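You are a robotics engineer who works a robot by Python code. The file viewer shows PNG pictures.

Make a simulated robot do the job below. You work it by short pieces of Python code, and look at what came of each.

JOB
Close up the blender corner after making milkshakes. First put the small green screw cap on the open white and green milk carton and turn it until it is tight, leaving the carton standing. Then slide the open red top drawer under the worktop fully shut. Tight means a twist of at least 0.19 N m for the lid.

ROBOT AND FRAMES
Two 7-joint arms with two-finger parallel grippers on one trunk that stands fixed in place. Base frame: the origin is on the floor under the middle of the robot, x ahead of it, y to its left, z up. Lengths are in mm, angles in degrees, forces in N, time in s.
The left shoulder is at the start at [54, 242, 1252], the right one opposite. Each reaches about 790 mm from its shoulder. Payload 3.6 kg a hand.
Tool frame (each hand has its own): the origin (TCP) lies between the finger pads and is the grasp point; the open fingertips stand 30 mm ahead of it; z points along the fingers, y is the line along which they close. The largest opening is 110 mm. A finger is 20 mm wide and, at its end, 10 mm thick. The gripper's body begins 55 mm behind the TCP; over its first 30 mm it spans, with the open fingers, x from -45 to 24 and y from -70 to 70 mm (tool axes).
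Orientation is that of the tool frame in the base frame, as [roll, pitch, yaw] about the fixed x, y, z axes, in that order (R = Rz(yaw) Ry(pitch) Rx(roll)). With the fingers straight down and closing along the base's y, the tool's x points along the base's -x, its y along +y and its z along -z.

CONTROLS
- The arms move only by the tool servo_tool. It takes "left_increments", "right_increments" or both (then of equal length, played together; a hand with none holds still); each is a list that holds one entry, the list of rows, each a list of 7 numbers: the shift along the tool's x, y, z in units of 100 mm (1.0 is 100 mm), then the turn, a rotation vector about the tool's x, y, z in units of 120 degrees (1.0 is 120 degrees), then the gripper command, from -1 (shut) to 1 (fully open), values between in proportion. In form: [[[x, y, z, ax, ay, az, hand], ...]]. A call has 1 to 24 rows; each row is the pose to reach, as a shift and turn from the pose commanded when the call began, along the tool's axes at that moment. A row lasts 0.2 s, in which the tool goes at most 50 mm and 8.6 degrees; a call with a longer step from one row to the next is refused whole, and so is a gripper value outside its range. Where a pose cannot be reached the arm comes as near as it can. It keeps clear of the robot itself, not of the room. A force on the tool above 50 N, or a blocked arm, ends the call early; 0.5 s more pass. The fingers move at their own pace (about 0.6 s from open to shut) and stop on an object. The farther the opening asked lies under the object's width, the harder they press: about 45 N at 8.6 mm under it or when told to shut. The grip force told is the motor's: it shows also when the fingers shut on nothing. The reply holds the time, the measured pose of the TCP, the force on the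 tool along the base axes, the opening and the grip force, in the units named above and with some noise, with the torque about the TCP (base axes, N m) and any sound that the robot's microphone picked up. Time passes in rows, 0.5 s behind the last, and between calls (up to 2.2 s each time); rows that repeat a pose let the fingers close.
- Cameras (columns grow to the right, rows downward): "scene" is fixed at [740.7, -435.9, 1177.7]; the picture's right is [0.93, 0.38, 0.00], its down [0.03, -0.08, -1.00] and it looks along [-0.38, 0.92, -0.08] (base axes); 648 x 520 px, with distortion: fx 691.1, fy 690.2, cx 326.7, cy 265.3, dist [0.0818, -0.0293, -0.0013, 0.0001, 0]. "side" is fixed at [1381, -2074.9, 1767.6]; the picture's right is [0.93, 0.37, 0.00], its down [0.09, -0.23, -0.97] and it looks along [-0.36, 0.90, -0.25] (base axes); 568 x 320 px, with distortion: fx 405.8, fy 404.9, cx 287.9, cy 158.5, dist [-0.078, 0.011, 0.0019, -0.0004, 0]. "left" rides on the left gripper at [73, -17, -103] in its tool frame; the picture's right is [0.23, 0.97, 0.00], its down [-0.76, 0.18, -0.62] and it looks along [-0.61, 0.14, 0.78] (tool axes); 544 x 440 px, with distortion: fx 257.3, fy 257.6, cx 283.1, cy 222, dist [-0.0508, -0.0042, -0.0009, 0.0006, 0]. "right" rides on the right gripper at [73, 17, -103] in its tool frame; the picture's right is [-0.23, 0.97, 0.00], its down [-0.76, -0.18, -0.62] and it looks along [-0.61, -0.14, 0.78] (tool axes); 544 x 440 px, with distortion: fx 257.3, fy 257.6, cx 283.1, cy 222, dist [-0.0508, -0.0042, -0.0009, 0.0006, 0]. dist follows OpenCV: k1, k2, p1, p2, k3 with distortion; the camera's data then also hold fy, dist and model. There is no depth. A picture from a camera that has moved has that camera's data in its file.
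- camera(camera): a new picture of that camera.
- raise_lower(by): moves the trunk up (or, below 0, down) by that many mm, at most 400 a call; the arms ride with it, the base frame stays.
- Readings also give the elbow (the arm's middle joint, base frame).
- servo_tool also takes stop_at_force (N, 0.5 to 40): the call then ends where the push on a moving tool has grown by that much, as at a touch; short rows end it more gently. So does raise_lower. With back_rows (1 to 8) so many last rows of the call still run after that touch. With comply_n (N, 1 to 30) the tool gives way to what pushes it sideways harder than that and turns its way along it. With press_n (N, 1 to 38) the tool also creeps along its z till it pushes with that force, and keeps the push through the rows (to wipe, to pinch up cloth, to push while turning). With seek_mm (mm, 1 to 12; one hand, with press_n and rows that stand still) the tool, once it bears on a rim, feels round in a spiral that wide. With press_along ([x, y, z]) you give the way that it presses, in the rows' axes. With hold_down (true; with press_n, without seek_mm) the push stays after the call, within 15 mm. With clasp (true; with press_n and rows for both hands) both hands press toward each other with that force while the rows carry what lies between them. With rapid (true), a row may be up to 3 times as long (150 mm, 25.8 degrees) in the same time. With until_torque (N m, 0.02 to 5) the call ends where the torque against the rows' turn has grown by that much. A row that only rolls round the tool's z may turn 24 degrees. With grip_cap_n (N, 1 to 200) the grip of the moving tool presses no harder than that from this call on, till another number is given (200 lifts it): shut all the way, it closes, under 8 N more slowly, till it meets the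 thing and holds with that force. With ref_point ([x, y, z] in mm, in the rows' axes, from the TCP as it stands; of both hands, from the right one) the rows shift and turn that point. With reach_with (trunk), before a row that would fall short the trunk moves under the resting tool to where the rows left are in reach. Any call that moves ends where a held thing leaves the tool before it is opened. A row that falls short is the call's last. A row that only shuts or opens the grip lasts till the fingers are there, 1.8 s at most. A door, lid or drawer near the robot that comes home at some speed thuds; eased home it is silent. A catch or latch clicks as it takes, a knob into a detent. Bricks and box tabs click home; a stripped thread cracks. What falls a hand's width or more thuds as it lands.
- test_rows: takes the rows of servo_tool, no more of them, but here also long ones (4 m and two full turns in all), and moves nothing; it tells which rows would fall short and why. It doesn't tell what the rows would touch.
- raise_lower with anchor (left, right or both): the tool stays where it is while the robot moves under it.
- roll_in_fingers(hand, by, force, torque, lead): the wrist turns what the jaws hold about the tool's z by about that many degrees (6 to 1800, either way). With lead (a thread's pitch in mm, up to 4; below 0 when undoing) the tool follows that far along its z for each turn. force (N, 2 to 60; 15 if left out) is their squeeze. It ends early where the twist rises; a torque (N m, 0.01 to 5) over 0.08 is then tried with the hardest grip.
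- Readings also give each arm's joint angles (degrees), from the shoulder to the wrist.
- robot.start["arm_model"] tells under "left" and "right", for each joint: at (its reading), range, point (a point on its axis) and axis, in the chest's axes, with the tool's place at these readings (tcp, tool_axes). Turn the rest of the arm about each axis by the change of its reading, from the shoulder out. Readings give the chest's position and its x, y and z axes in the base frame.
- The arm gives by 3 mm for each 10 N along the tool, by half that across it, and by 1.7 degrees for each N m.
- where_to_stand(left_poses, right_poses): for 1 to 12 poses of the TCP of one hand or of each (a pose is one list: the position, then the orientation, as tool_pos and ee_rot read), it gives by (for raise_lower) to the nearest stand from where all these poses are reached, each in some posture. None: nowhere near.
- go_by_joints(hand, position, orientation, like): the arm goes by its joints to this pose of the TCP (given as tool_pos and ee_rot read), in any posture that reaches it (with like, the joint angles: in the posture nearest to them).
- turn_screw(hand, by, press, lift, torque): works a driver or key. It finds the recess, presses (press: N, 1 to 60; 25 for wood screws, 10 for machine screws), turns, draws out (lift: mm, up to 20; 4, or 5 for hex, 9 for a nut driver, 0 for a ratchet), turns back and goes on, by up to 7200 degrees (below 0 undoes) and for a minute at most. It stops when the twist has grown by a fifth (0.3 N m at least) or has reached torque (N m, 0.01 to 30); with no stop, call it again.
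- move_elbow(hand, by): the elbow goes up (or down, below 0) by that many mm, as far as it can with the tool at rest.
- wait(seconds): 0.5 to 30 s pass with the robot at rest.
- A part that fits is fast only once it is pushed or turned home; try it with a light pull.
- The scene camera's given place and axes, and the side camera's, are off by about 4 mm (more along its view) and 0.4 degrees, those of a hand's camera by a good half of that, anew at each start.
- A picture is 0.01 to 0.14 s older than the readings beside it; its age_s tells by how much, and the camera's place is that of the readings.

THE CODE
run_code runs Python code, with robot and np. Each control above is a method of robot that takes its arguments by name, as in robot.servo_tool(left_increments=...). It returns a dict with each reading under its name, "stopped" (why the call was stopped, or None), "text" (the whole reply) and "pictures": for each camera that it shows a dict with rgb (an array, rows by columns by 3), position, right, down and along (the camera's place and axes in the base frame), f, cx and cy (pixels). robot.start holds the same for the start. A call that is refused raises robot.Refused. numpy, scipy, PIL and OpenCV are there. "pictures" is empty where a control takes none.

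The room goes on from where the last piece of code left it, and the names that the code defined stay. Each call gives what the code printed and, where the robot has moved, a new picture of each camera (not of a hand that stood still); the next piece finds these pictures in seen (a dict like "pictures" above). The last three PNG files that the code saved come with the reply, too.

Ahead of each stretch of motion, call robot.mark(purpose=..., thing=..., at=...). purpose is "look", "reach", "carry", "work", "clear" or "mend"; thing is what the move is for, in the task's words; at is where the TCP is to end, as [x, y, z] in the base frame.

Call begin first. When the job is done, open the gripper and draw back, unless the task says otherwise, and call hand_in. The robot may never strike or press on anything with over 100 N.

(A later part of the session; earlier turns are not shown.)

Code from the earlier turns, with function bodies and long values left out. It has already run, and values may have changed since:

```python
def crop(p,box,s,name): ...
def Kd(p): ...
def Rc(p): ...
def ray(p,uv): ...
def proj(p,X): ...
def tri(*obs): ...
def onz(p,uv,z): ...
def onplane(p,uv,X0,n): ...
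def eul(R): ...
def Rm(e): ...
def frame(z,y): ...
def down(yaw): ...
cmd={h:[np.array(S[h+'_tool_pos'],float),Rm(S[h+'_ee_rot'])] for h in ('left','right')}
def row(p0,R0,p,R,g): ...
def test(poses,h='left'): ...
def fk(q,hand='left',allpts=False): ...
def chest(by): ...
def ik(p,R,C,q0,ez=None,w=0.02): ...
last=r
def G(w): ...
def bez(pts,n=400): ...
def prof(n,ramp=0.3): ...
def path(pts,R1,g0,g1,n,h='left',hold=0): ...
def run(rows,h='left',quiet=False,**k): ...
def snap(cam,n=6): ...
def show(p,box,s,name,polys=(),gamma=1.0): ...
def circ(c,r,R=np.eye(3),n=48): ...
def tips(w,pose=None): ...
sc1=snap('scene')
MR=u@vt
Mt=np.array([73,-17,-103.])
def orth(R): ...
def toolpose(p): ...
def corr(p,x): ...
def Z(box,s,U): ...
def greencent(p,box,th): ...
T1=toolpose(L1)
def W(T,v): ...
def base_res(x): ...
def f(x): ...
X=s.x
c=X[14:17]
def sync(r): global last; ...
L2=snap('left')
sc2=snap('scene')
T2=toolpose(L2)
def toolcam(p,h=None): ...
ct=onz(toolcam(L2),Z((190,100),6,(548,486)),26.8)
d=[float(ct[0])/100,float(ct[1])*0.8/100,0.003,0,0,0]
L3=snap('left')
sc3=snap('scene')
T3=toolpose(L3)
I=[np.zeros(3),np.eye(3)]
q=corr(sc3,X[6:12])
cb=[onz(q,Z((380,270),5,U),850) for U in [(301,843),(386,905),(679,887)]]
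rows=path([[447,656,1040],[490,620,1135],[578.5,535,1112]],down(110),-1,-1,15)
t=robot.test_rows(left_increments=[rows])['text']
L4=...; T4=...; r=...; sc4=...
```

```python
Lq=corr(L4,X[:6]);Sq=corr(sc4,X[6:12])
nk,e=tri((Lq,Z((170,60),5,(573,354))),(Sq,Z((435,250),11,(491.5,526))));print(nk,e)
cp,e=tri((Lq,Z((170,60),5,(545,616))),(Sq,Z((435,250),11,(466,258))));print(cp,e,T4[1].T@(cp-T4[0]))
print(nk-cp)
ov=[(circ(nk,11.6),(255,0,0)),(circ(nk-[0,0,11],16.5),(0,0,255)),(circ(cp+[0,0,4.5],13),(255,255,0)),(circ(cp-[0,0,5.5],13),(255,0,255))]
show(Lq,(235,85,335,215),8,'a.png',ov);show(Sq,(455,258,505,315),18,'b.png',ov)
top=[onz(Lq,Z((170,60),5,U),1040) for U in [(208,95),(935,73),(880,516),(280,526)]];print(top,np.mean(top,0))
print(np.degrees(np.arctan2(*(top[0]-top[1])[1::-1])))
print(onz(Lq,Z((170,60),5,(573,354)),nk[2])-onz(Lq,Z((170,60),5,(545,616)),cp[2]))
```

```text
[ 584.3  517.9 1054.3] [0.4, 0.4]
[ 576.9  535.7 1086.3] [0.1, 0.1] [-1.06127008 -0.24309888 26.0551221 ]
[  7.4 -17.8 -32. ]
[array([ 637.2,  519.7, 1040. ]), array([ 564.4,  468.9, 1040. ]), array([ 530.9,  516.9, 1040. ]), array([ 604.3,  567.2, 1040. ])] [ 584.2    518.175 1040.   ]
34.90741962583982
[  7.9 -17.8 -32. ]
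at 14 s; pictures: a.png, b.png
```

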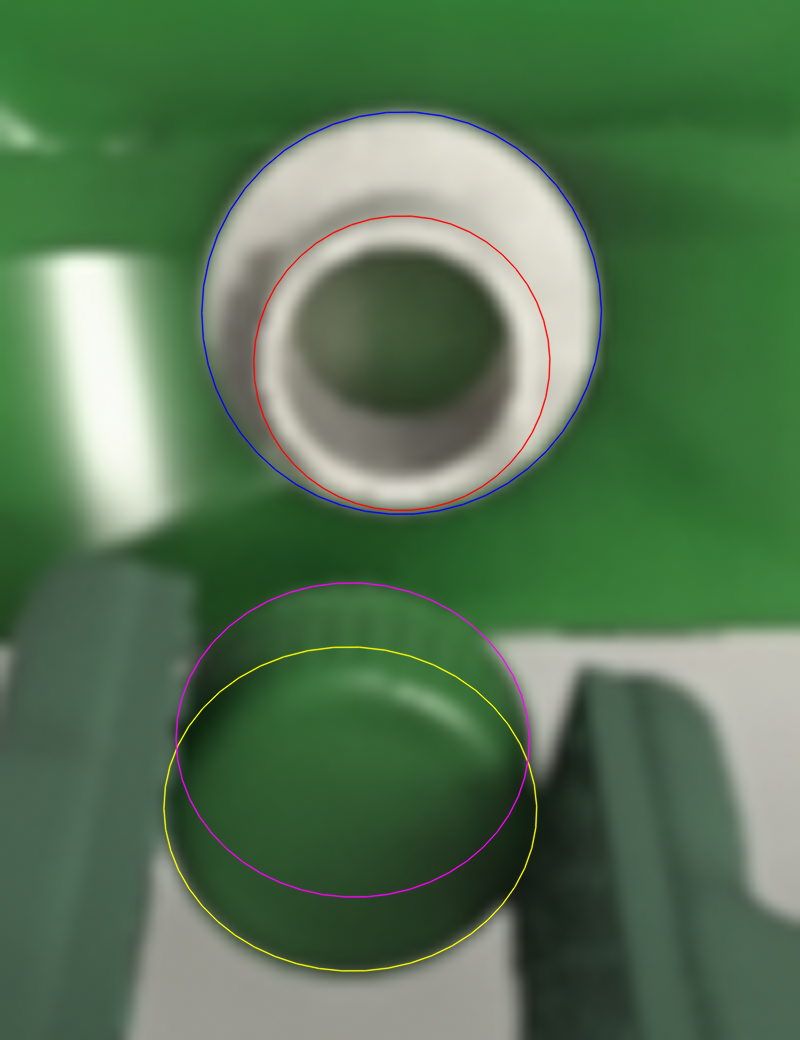

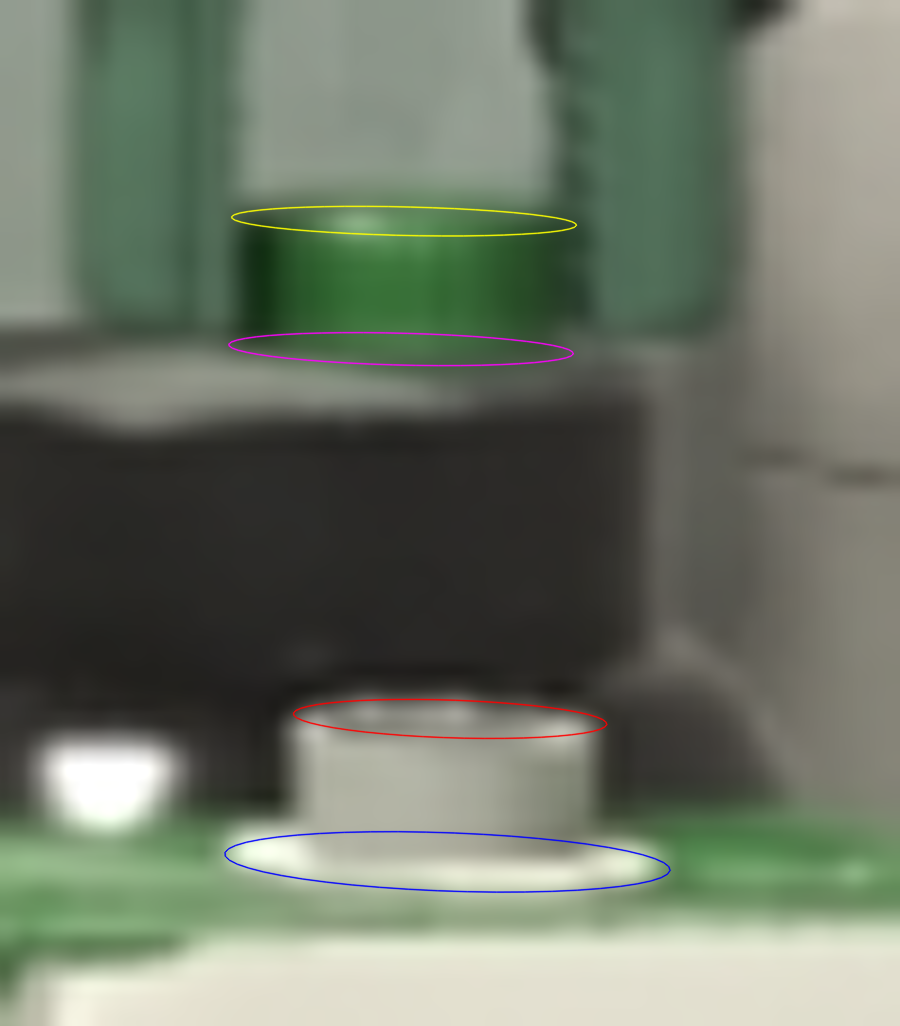

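```python
capT=np.array([-1.1,-0.2,26.05])
tgt=np.array([nk[0]-0.1,nk[1],nk[2]+5.5+3])-down(110)@capT;print(tgt)
r=run(path([[tgt[0],tgt[1],tgt[2]+16],tgt],down(110),-1,-1,5))
L5=snap('left');sc5=snap('scene');T5=toolpose(L5);print(T5[0],eul(T5[1]))
Lq=corr(L5,X[:6]);Sq=corr(sc5,X[6:12]);cp=W(T5,capT);print(cp-nk)
ov=[(circ(nk,11.4),(255,0,0)),(circ(nk-[0,0,11],16.5),(0,0,255)),(circ(cp+[0,0,4.5],13),(255,255,0)),(circ(cp-[0,0,5.5],13),(255,0,255)),(np.array(top),(0,255,255))]
show(Lq,(180,100,380,230),6,'a.png',ov);show(Sq,(455,270,505,315),18,'b.png')
```

```text
[ 584.38828363  516.79793409 1088.85      ]
t: 15.3
left_tool_pos: [584.0, 516.7, 1086.6]
left_ee_rot: [179.9, 0.1, -69.9]
left_force: [1.6, -0.9, -0.3]
left_moment: [-0.02, 0.0, 0.02]
left_gripper_width: 25.7
left_finger_force: 44.5
left_joint angles: [-47.2, 135.3, 53.8, 40.5, 155.5, -121.2, 142.2]
left_elbow: [306.3, 445.2, 1227.8]
left joints allow a turn about the tool's z of: [330.0, -30.0]
trunk travel left (down, up): [-237.0, 526.0]
chest position: [75.7, 0.7, 1124.2]
chest axes: [[0.9777, 0.0, -0.2098], [0.0, 1.0, -0.0002], [0.2098, 0.0002, 0.9777]]
[ 584.35408877  518.4880325  1087.58391254] [ 1.79715001e+02  7.69058108e-02 -6.99312957e+01]
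[-0.26922607  1.67824986  7.23473993]
at 15 s; pictures: scene, left, side, a.png, b.png
```

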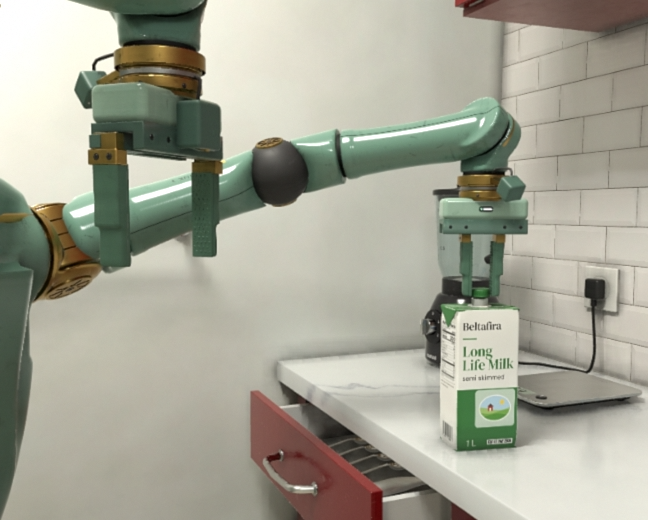

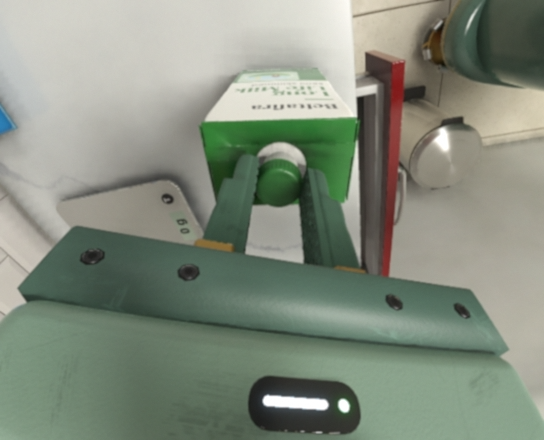

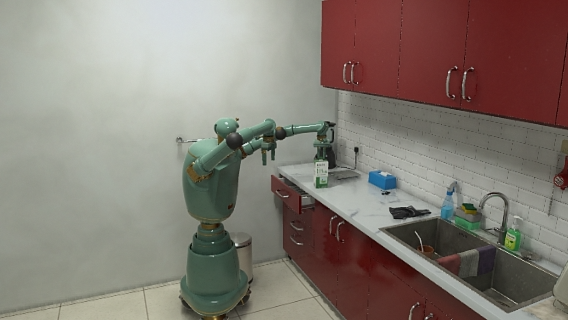

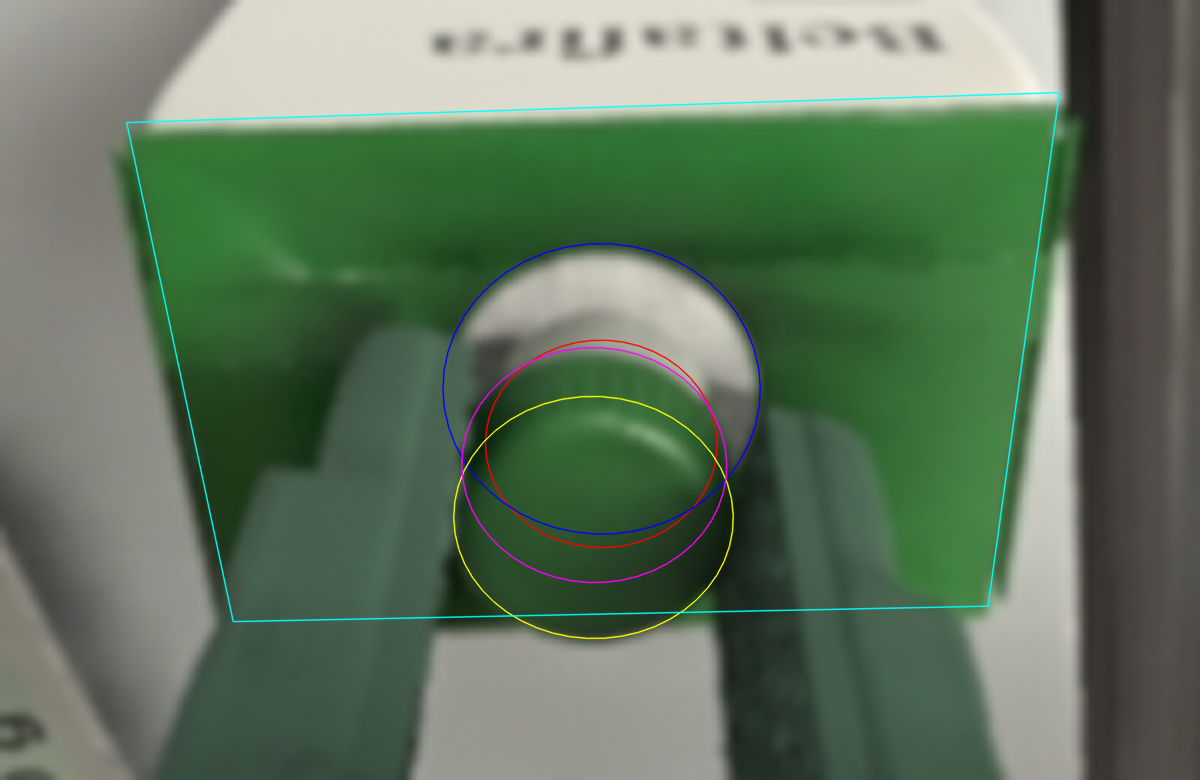

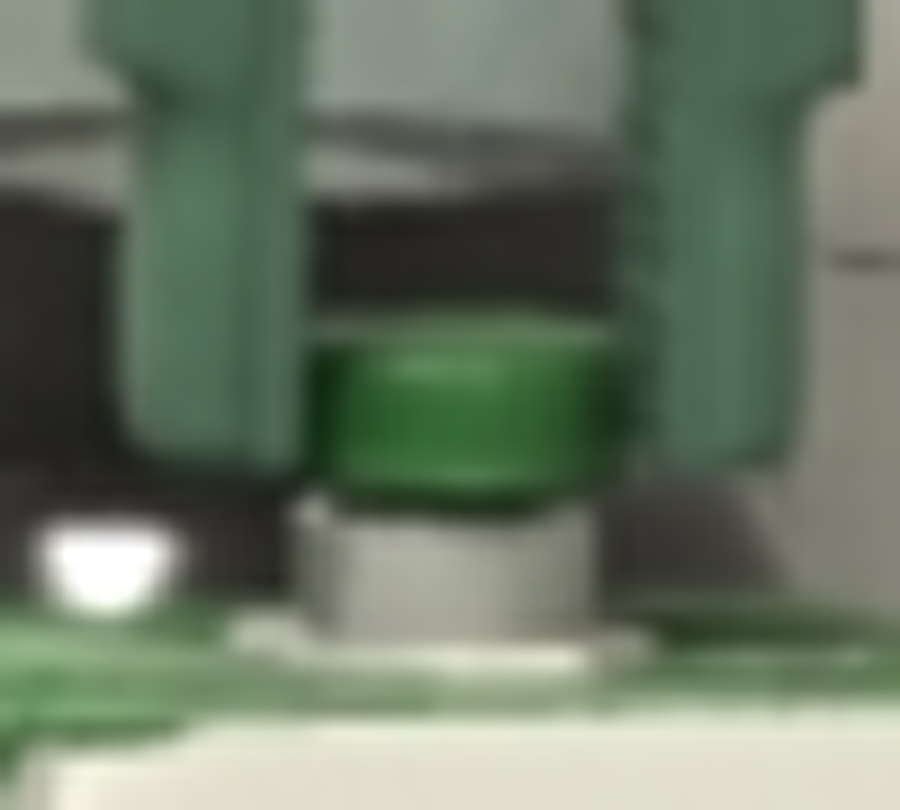

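```python
rows=[[0.008,0.013,z/100,0,0,0,-1] for z in (0.2,1,2,3,4,5,6,7,8,9,10,11,12,13)]
r=run(rows,stop_at_force=5)
def look(ovl=True):
    global L6,sc6,T6
    L6=snap('left');sc6=snap('scene');T6=toolpose(L6);print('cam-derived',T6[0].round(1),eul(T6[1]).round(1))
    Lq=corr(L6,X[:6]);cp=W(T6,capT);print('cap-neck',(cp-nk).round(1))
    ov=[(circ(nk-[0,0,11],16.5),(0,0,255)),(np.array(top),(0,255,255))]
    show(Lq,(170,60,390,250),5,'a.png',ov if ovl else []);show(sc6,(455,270,505,315),18,'b.png')
look()
```

```text
t: 18.3
left_tool_pos: [583.4, 516.2, 1080.5]
left_ee_rot: [179.8, 0.1, -69.9]
left_force: [-1.2, -0.3, -0.1]
left_moment: [0.0, 0.04, -0.01]
left_gripper_width: 25.7
left_finger_force: 44.4
left_joint angles: [-47.4, 134.7, 53.4, 42.0, 154.8, -119.6, 142.1]
left_elbow: [307.7, 448.7, 1224.9]
left joints allow a turn about the tool's z of: [330.0, -30.0]
trunk travel left (down, up): [-238.0, 526.0]
chest position: [75.6, 0.7, 1124.2]
chest axes: [[0.9778, 0.0, -0.2098], [0.0, 1.0, -0.0003], [0.2098, 0.0003, 0.9778]]
stopped in row 13 (left hand): the force on the tool changed by as much as was asked; the commanded pose now lies on the row's line, as far along as the tool got
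cam-derived [ 583.7  516.3 1080.5] [179.7   0.  -69.9]
cap-neck [-1.  -0.5  0.2]
at 18 s; pictures: scene, left, side, a.png, b.png
```

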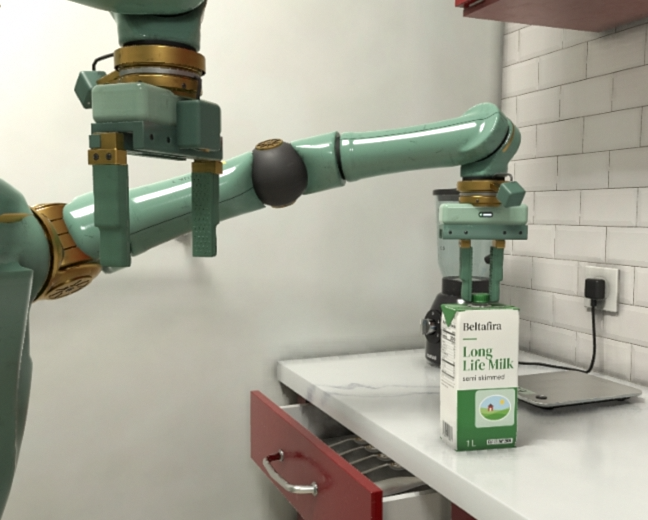

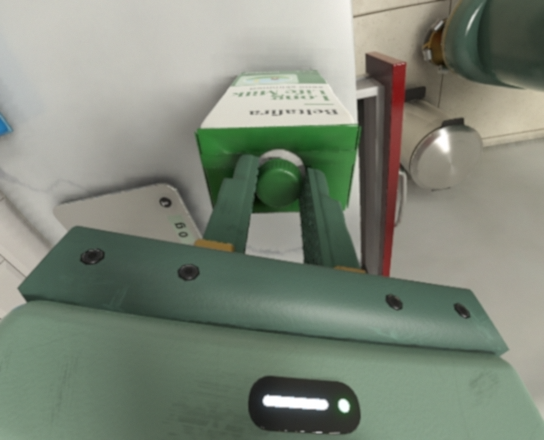

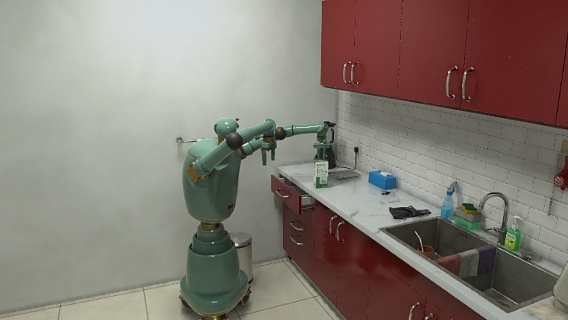

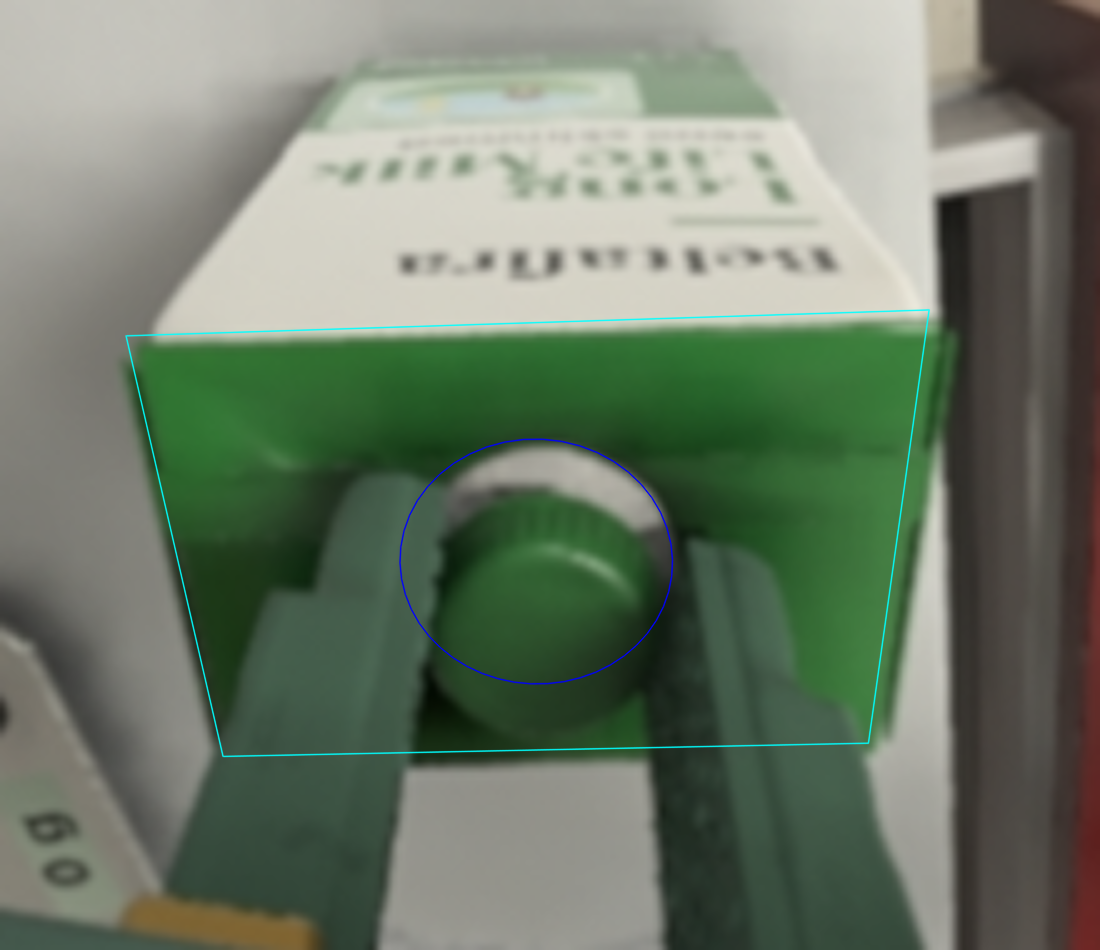

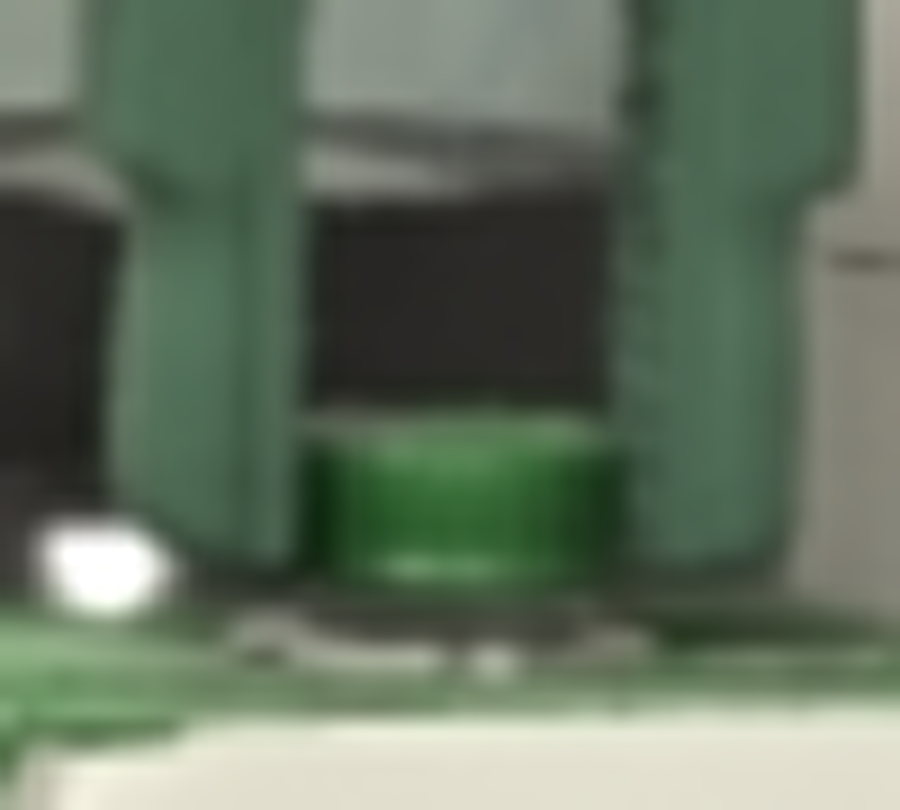

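```python
robot.mark(purpose="work",thing="small green screw cap: turn it tight on the milk carton",at=[583.5,516.5,1077])
steps=[2,6,12]+[16]*13+[14,12,11,10,9,8,8,5]
ang=np.cumsum(steps);print(ang,len(ang))
rows=[[0,0.006,0,0,0,float(a)/120,-1] for a in ang]
t=robot.test_rows(left_increments=[rows])['text'];print(t)
if 'every row' in t:
    r=run(rows,press_n=14,until_torque=0.12,ref_point=[-1.1,-0.1,26])
    look()
    show(sc6,(420,270,540,460),5,'c.png')
```

```text
[  2   8  20  36  52  68  84 100 116 132 148 164 180 196 212 228 242 254
 265 275 284 292 300 305] 24
every row is in reach
t: 24.0
left_tool_pos: [584.8, 514.1, 1076.1]
left_ee_rot: [179.3, 0.0, 8.5]
left_force: [0.0, -1.5, 1.1]
left_moment: [-0.08, 0.06, -0.05]
left_gripper_width: 25.7
left_finger_force: 44.8
left_joint angles: [-62.6, 131.1, 93.6, 43.0, 138.6, -137.5, -125.4]
left_elbow: [313.3, 456.4, 1180.5]
left joints allow a turn about the tool's z of: [50.0, -310.0]
trunk travel left (down, up): [-237.0, 526.0]
chest position: [75.4, 0.2, 1124.1]
chest axes: [[0.9778, 0.0, -0.2096], [0.0001, 1.0, 0.0003], [0.2096, -0.0003, 0.9778]]
stopped in row 22 (left hand): the torque grew by the amount asked; the commanded pose is now the measured one
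cam-derived [ 583.5  514.8 1076.9] [1.794e+02 1.000e-01 8.500e+00]
cap-neck [-1.9 -3.4 -3.4]
at 24 s; pictures: scene, left, side, a.png, b.png, c.png
```

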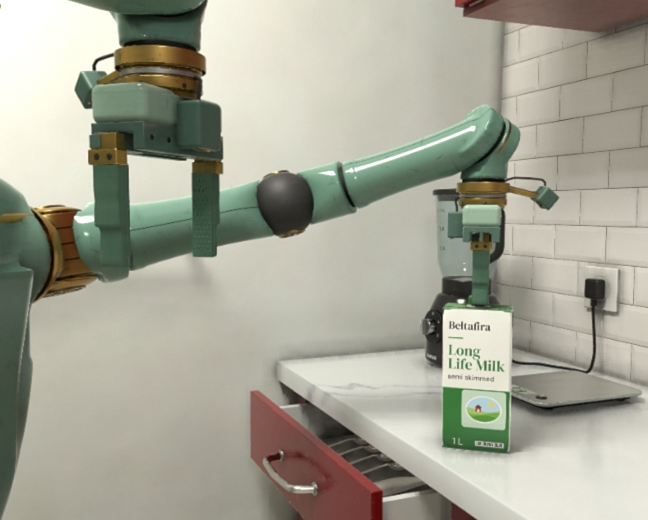

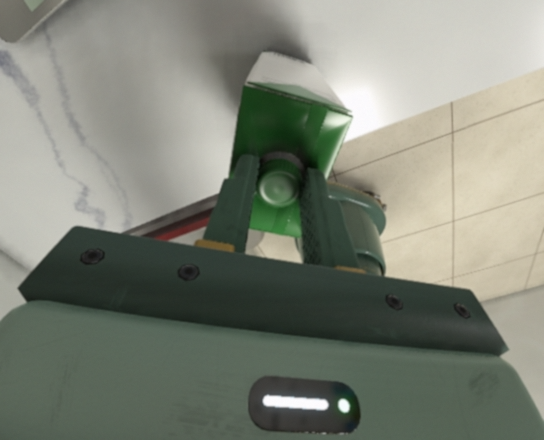

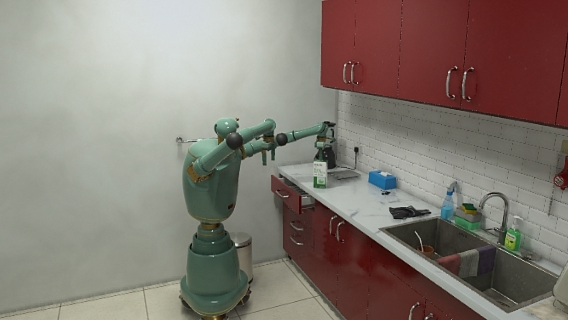

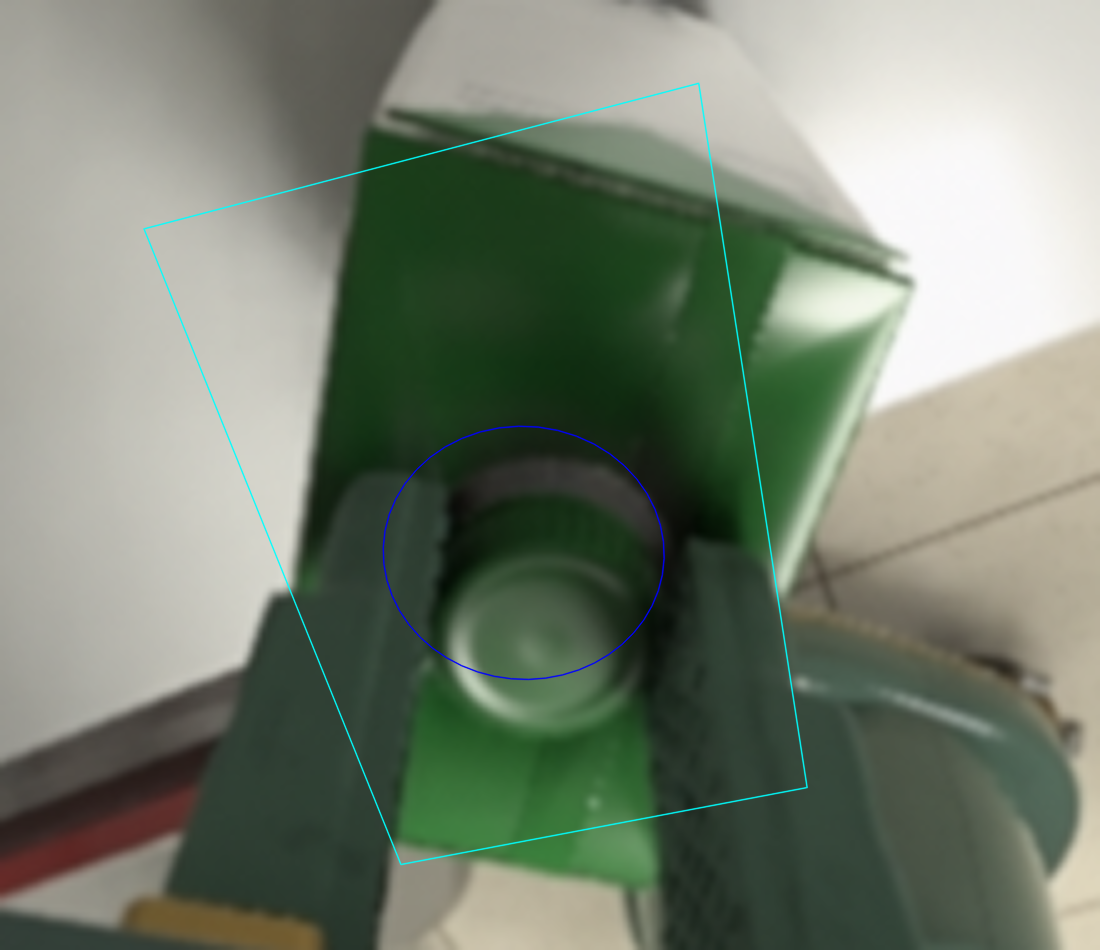

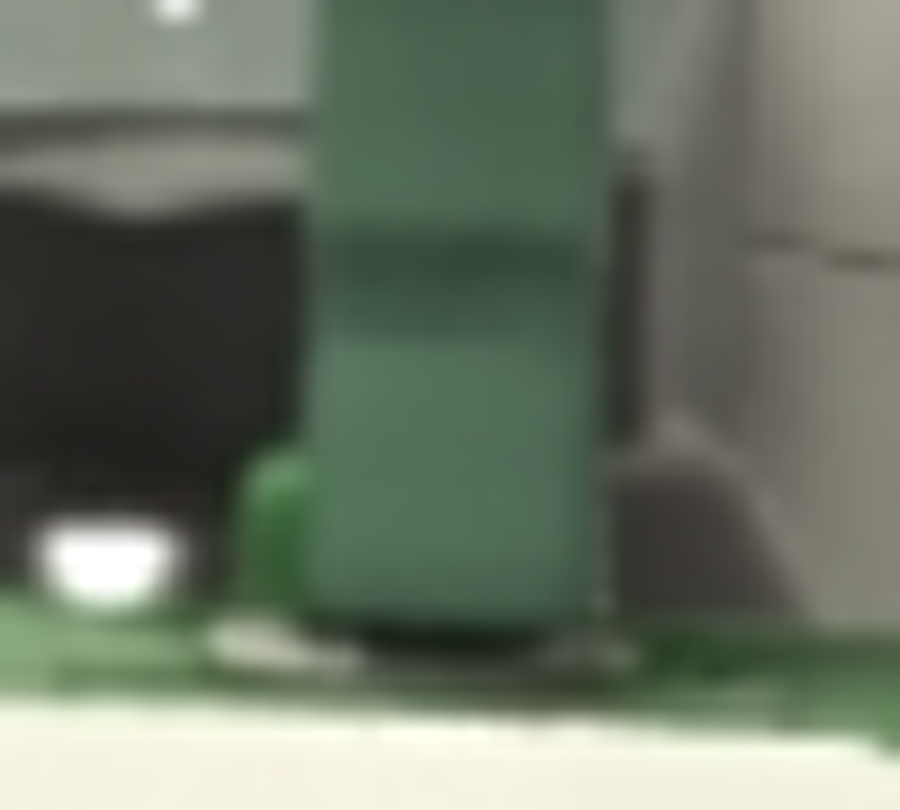

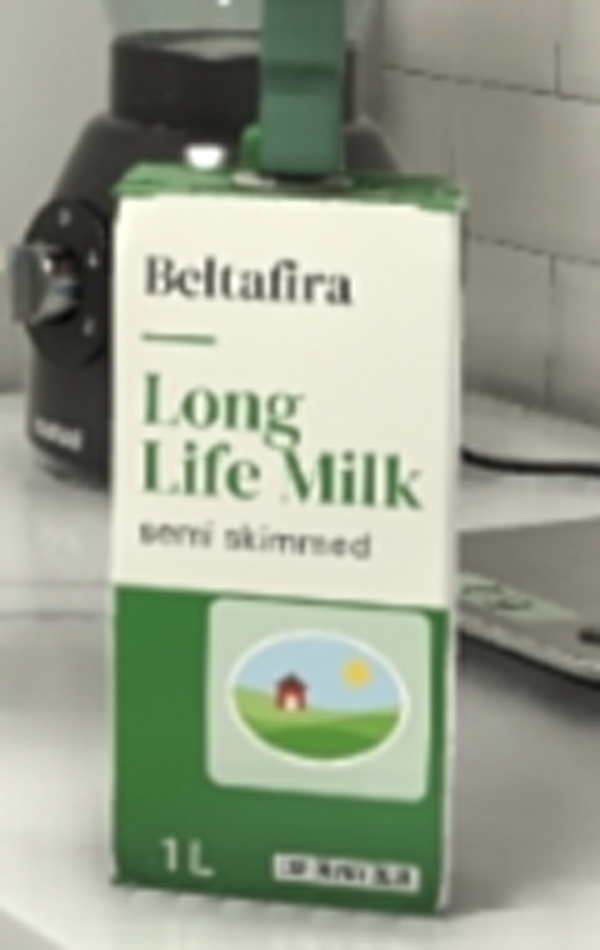

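```python
Lq=corr(L6,X[:6])
tp=[onz(Lq,Z((170,60),5,U),1040) for U in [(368,128),(912,285),(395,842),(297,590),(783,597)]]
def a2(v): return round(float(np.degrees(np.arctan2(v[1],v[0]))),1)
print('carton angle',a2(tp[0]-tp[1])-90,a2(tp[0]-tp[3]),a2(tp[1]-tp[4]))
La,sca=L6,sc6
p0,R0=cmd['left'];yaw=eul(R0)[2]
angs=[0,0,0,0]+[1.5*i for i in range(1,13)]
rows=[[float(v) for v in row(p0,R0,p0,Rm([179.9,0,yaw-a]),-1)] for a in angs]
r=run(rows,press_n=32,until_torque=0.27,ref_point=[-2.3,0,26])
look(False)
show(sc6,(420,270,540,460),5,'c.png')
```

```text
carton angle 6.5 7.0 6.8
t: 27.7
left_tool_pos: [583.5, 510.2, 1077.4]
left_ee_rot: [-179.8, -1.0, -8.7]
left_force: [3.6, -0.2, 31.8]
left_moment: [-0.11, 0.06, 0.38]
left_gripper_width: 25.7
left_finger_force: 44.7
left_joint angles: [-63.8, 130.2, 95.8, 45.5, 136.6, -136.9, -141.7]
left_elbow: [313.3, 461.7, 1178.9]
left joints allow a turn about the tool's z of: [30.0, -330.0]
trunk travel left (down, up): [-237.0, 526.0]
chest position: [73.5, -1.7, 1125.2]
chest axes: [[0.9782, 0.0004, -0.2077], [0.0001, 1.0, 0.0021], [0.2077, -0.002, 0.9782]]
cam-derived [ 582.8  511.2 1076.1] [-179.7   -0.9   -8.7]
cap-neck [-2.2 -6.3 -4.3]
at 28 s; pictures: scene, left, side, a.png, b.png, c.png
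```

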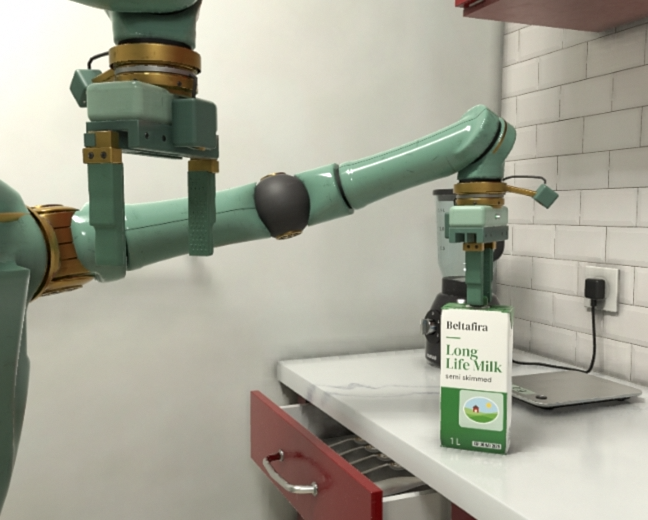

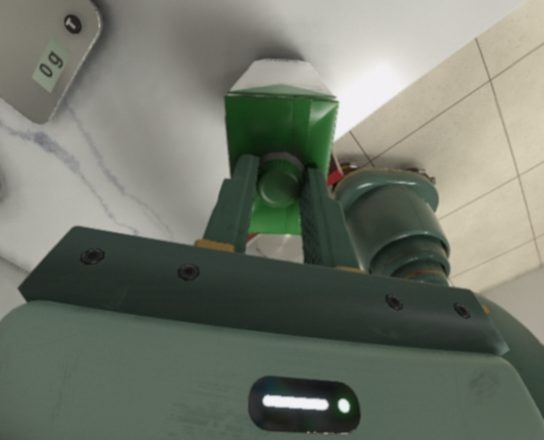

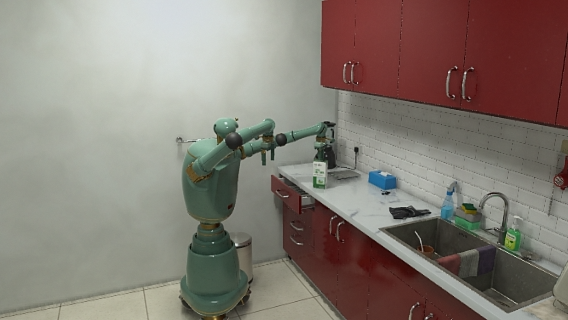

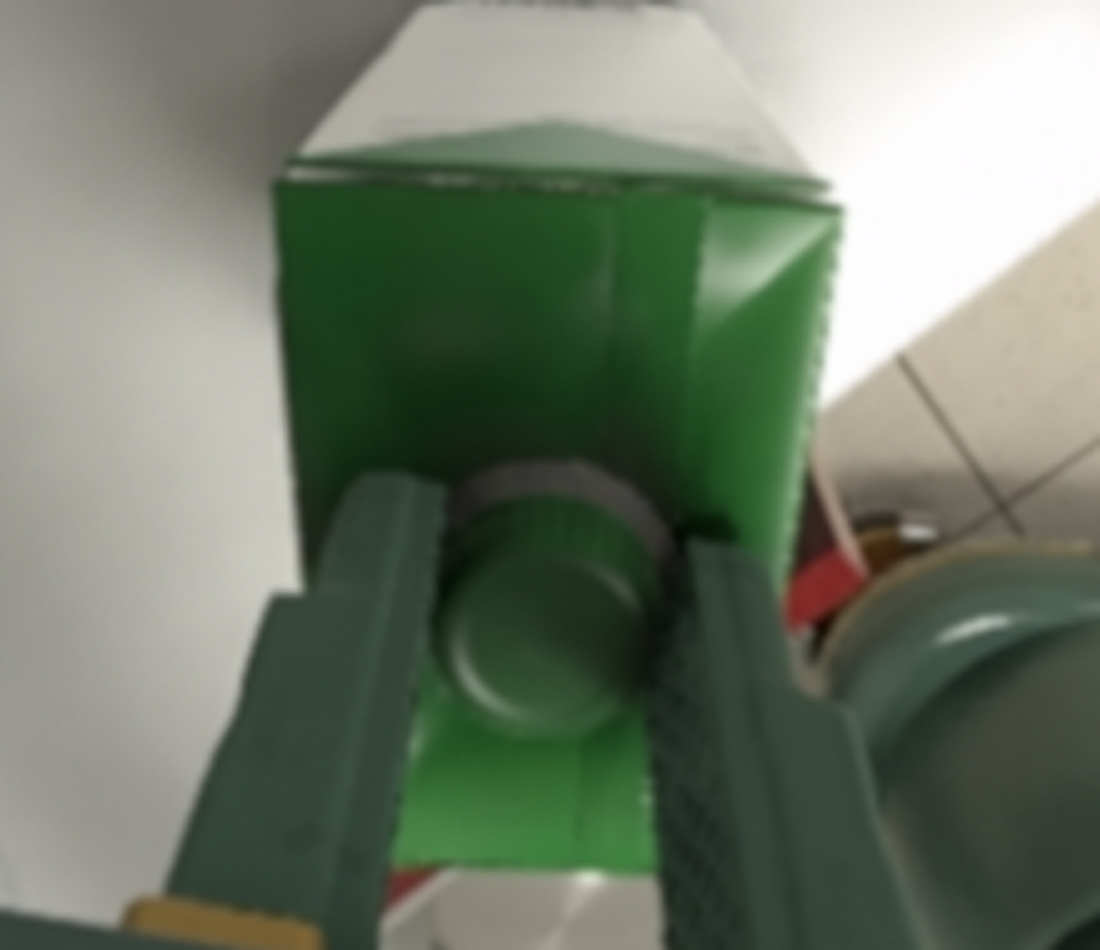

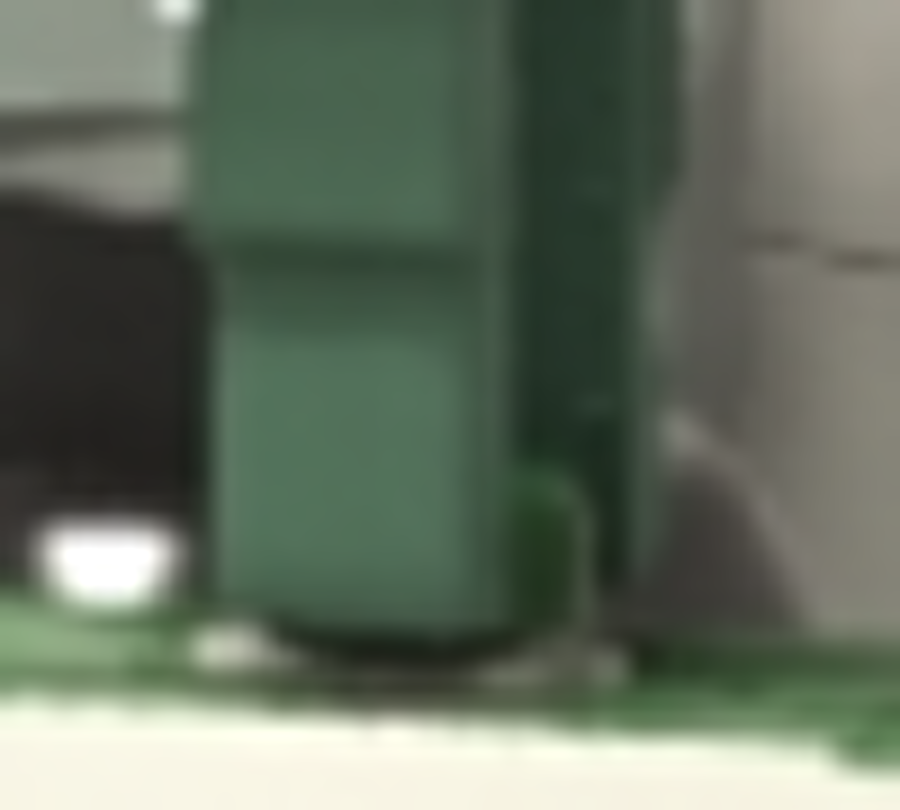

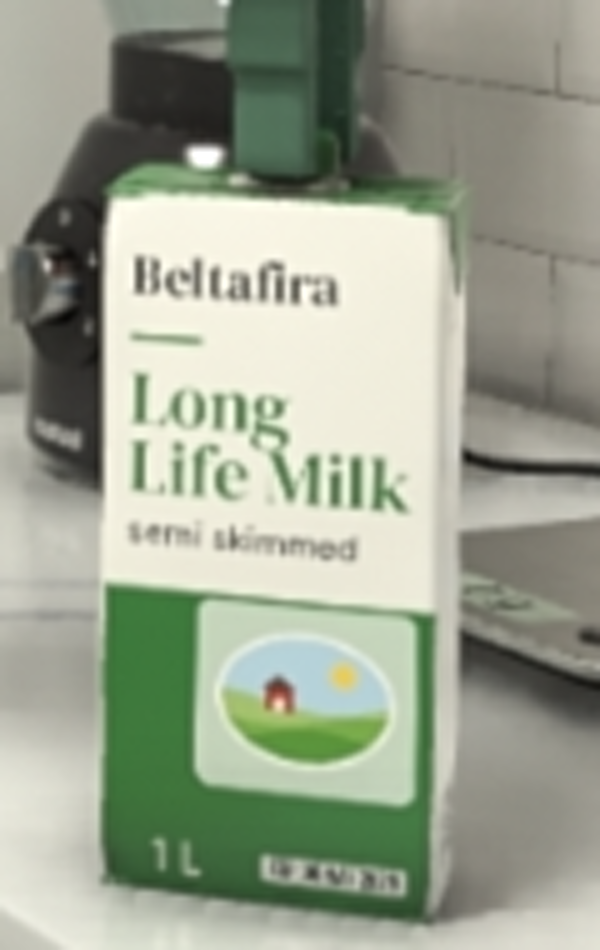

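```python
Lq=corr(L6,X[:6])
tp=[onz(Lq,Z((170,60),5,U),1040) for U in [(273,183),(843,210),(303,590),(785,600)]]
aa=[a2(tp[0]-tp[1])-90,a2(tp[0]-tp[2]),a2(tp[1]-tp[3])];print('carton angle',aa)
back=35-np.mean(aa);Lb=L6
robot.mark(purpose="mend",thing="milk carton: light pull on the tight cap, and turn the carton back as it stood",at=[585,517,1077])
zs=[2,6,10,13,14]
rows=[[0,0,-z/100,0,0,-min(1,z/8)/120,-1] for z in zs]
rows+=[[0,-0.015*float(s),-0.14,0,0,-float(1+(back-0.5)*s)/120,-1] for s in prof(7)]
r=run(rows,ref_point=[-2.3,0,26])
look()
show(sc6,(420,270,540,460),5,'c.png')
```

```text
carton angle [1.9000000000000057, 1.4, 2.6]
t: 30.4
left_tool_pos: [583.3, 517.4, 1077.2]
left_ee_rot: [-179.6, -0.5, 23.9]
left_force: [0.2, 2.0, 4.1]
left_moment: [0.25, 0.08, -0.07]
left_gripper_width: 25.7
left_finger_force: 44.6
left_joint angles: [-57.5, 130.7, 81.2, 44.2, 141.3, -130.7, -114.3]
left_elbow: [308.4, 459.3, 1196.6]
left joints allow a turn about the tool's z of: [60.0, -300.0]
trunk travel left (down, up): [-237.0, 526.0]
chest position: [74.8, 0.0, 1124.5]
chest axes: [[0.9778, 0.0001, -0.2097], [-0.0002, 1.0, -0.0001], [0.2097, 0.0002, 0.9778]]
cam-derived [ 583.4  517.9 1077.2] [-179.6   -0.4   23.8]
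cap-neck [-1.9 -0.  -3.2]
at 30 s; pictures: scene, left, side, a.png, b.png, c.png
```

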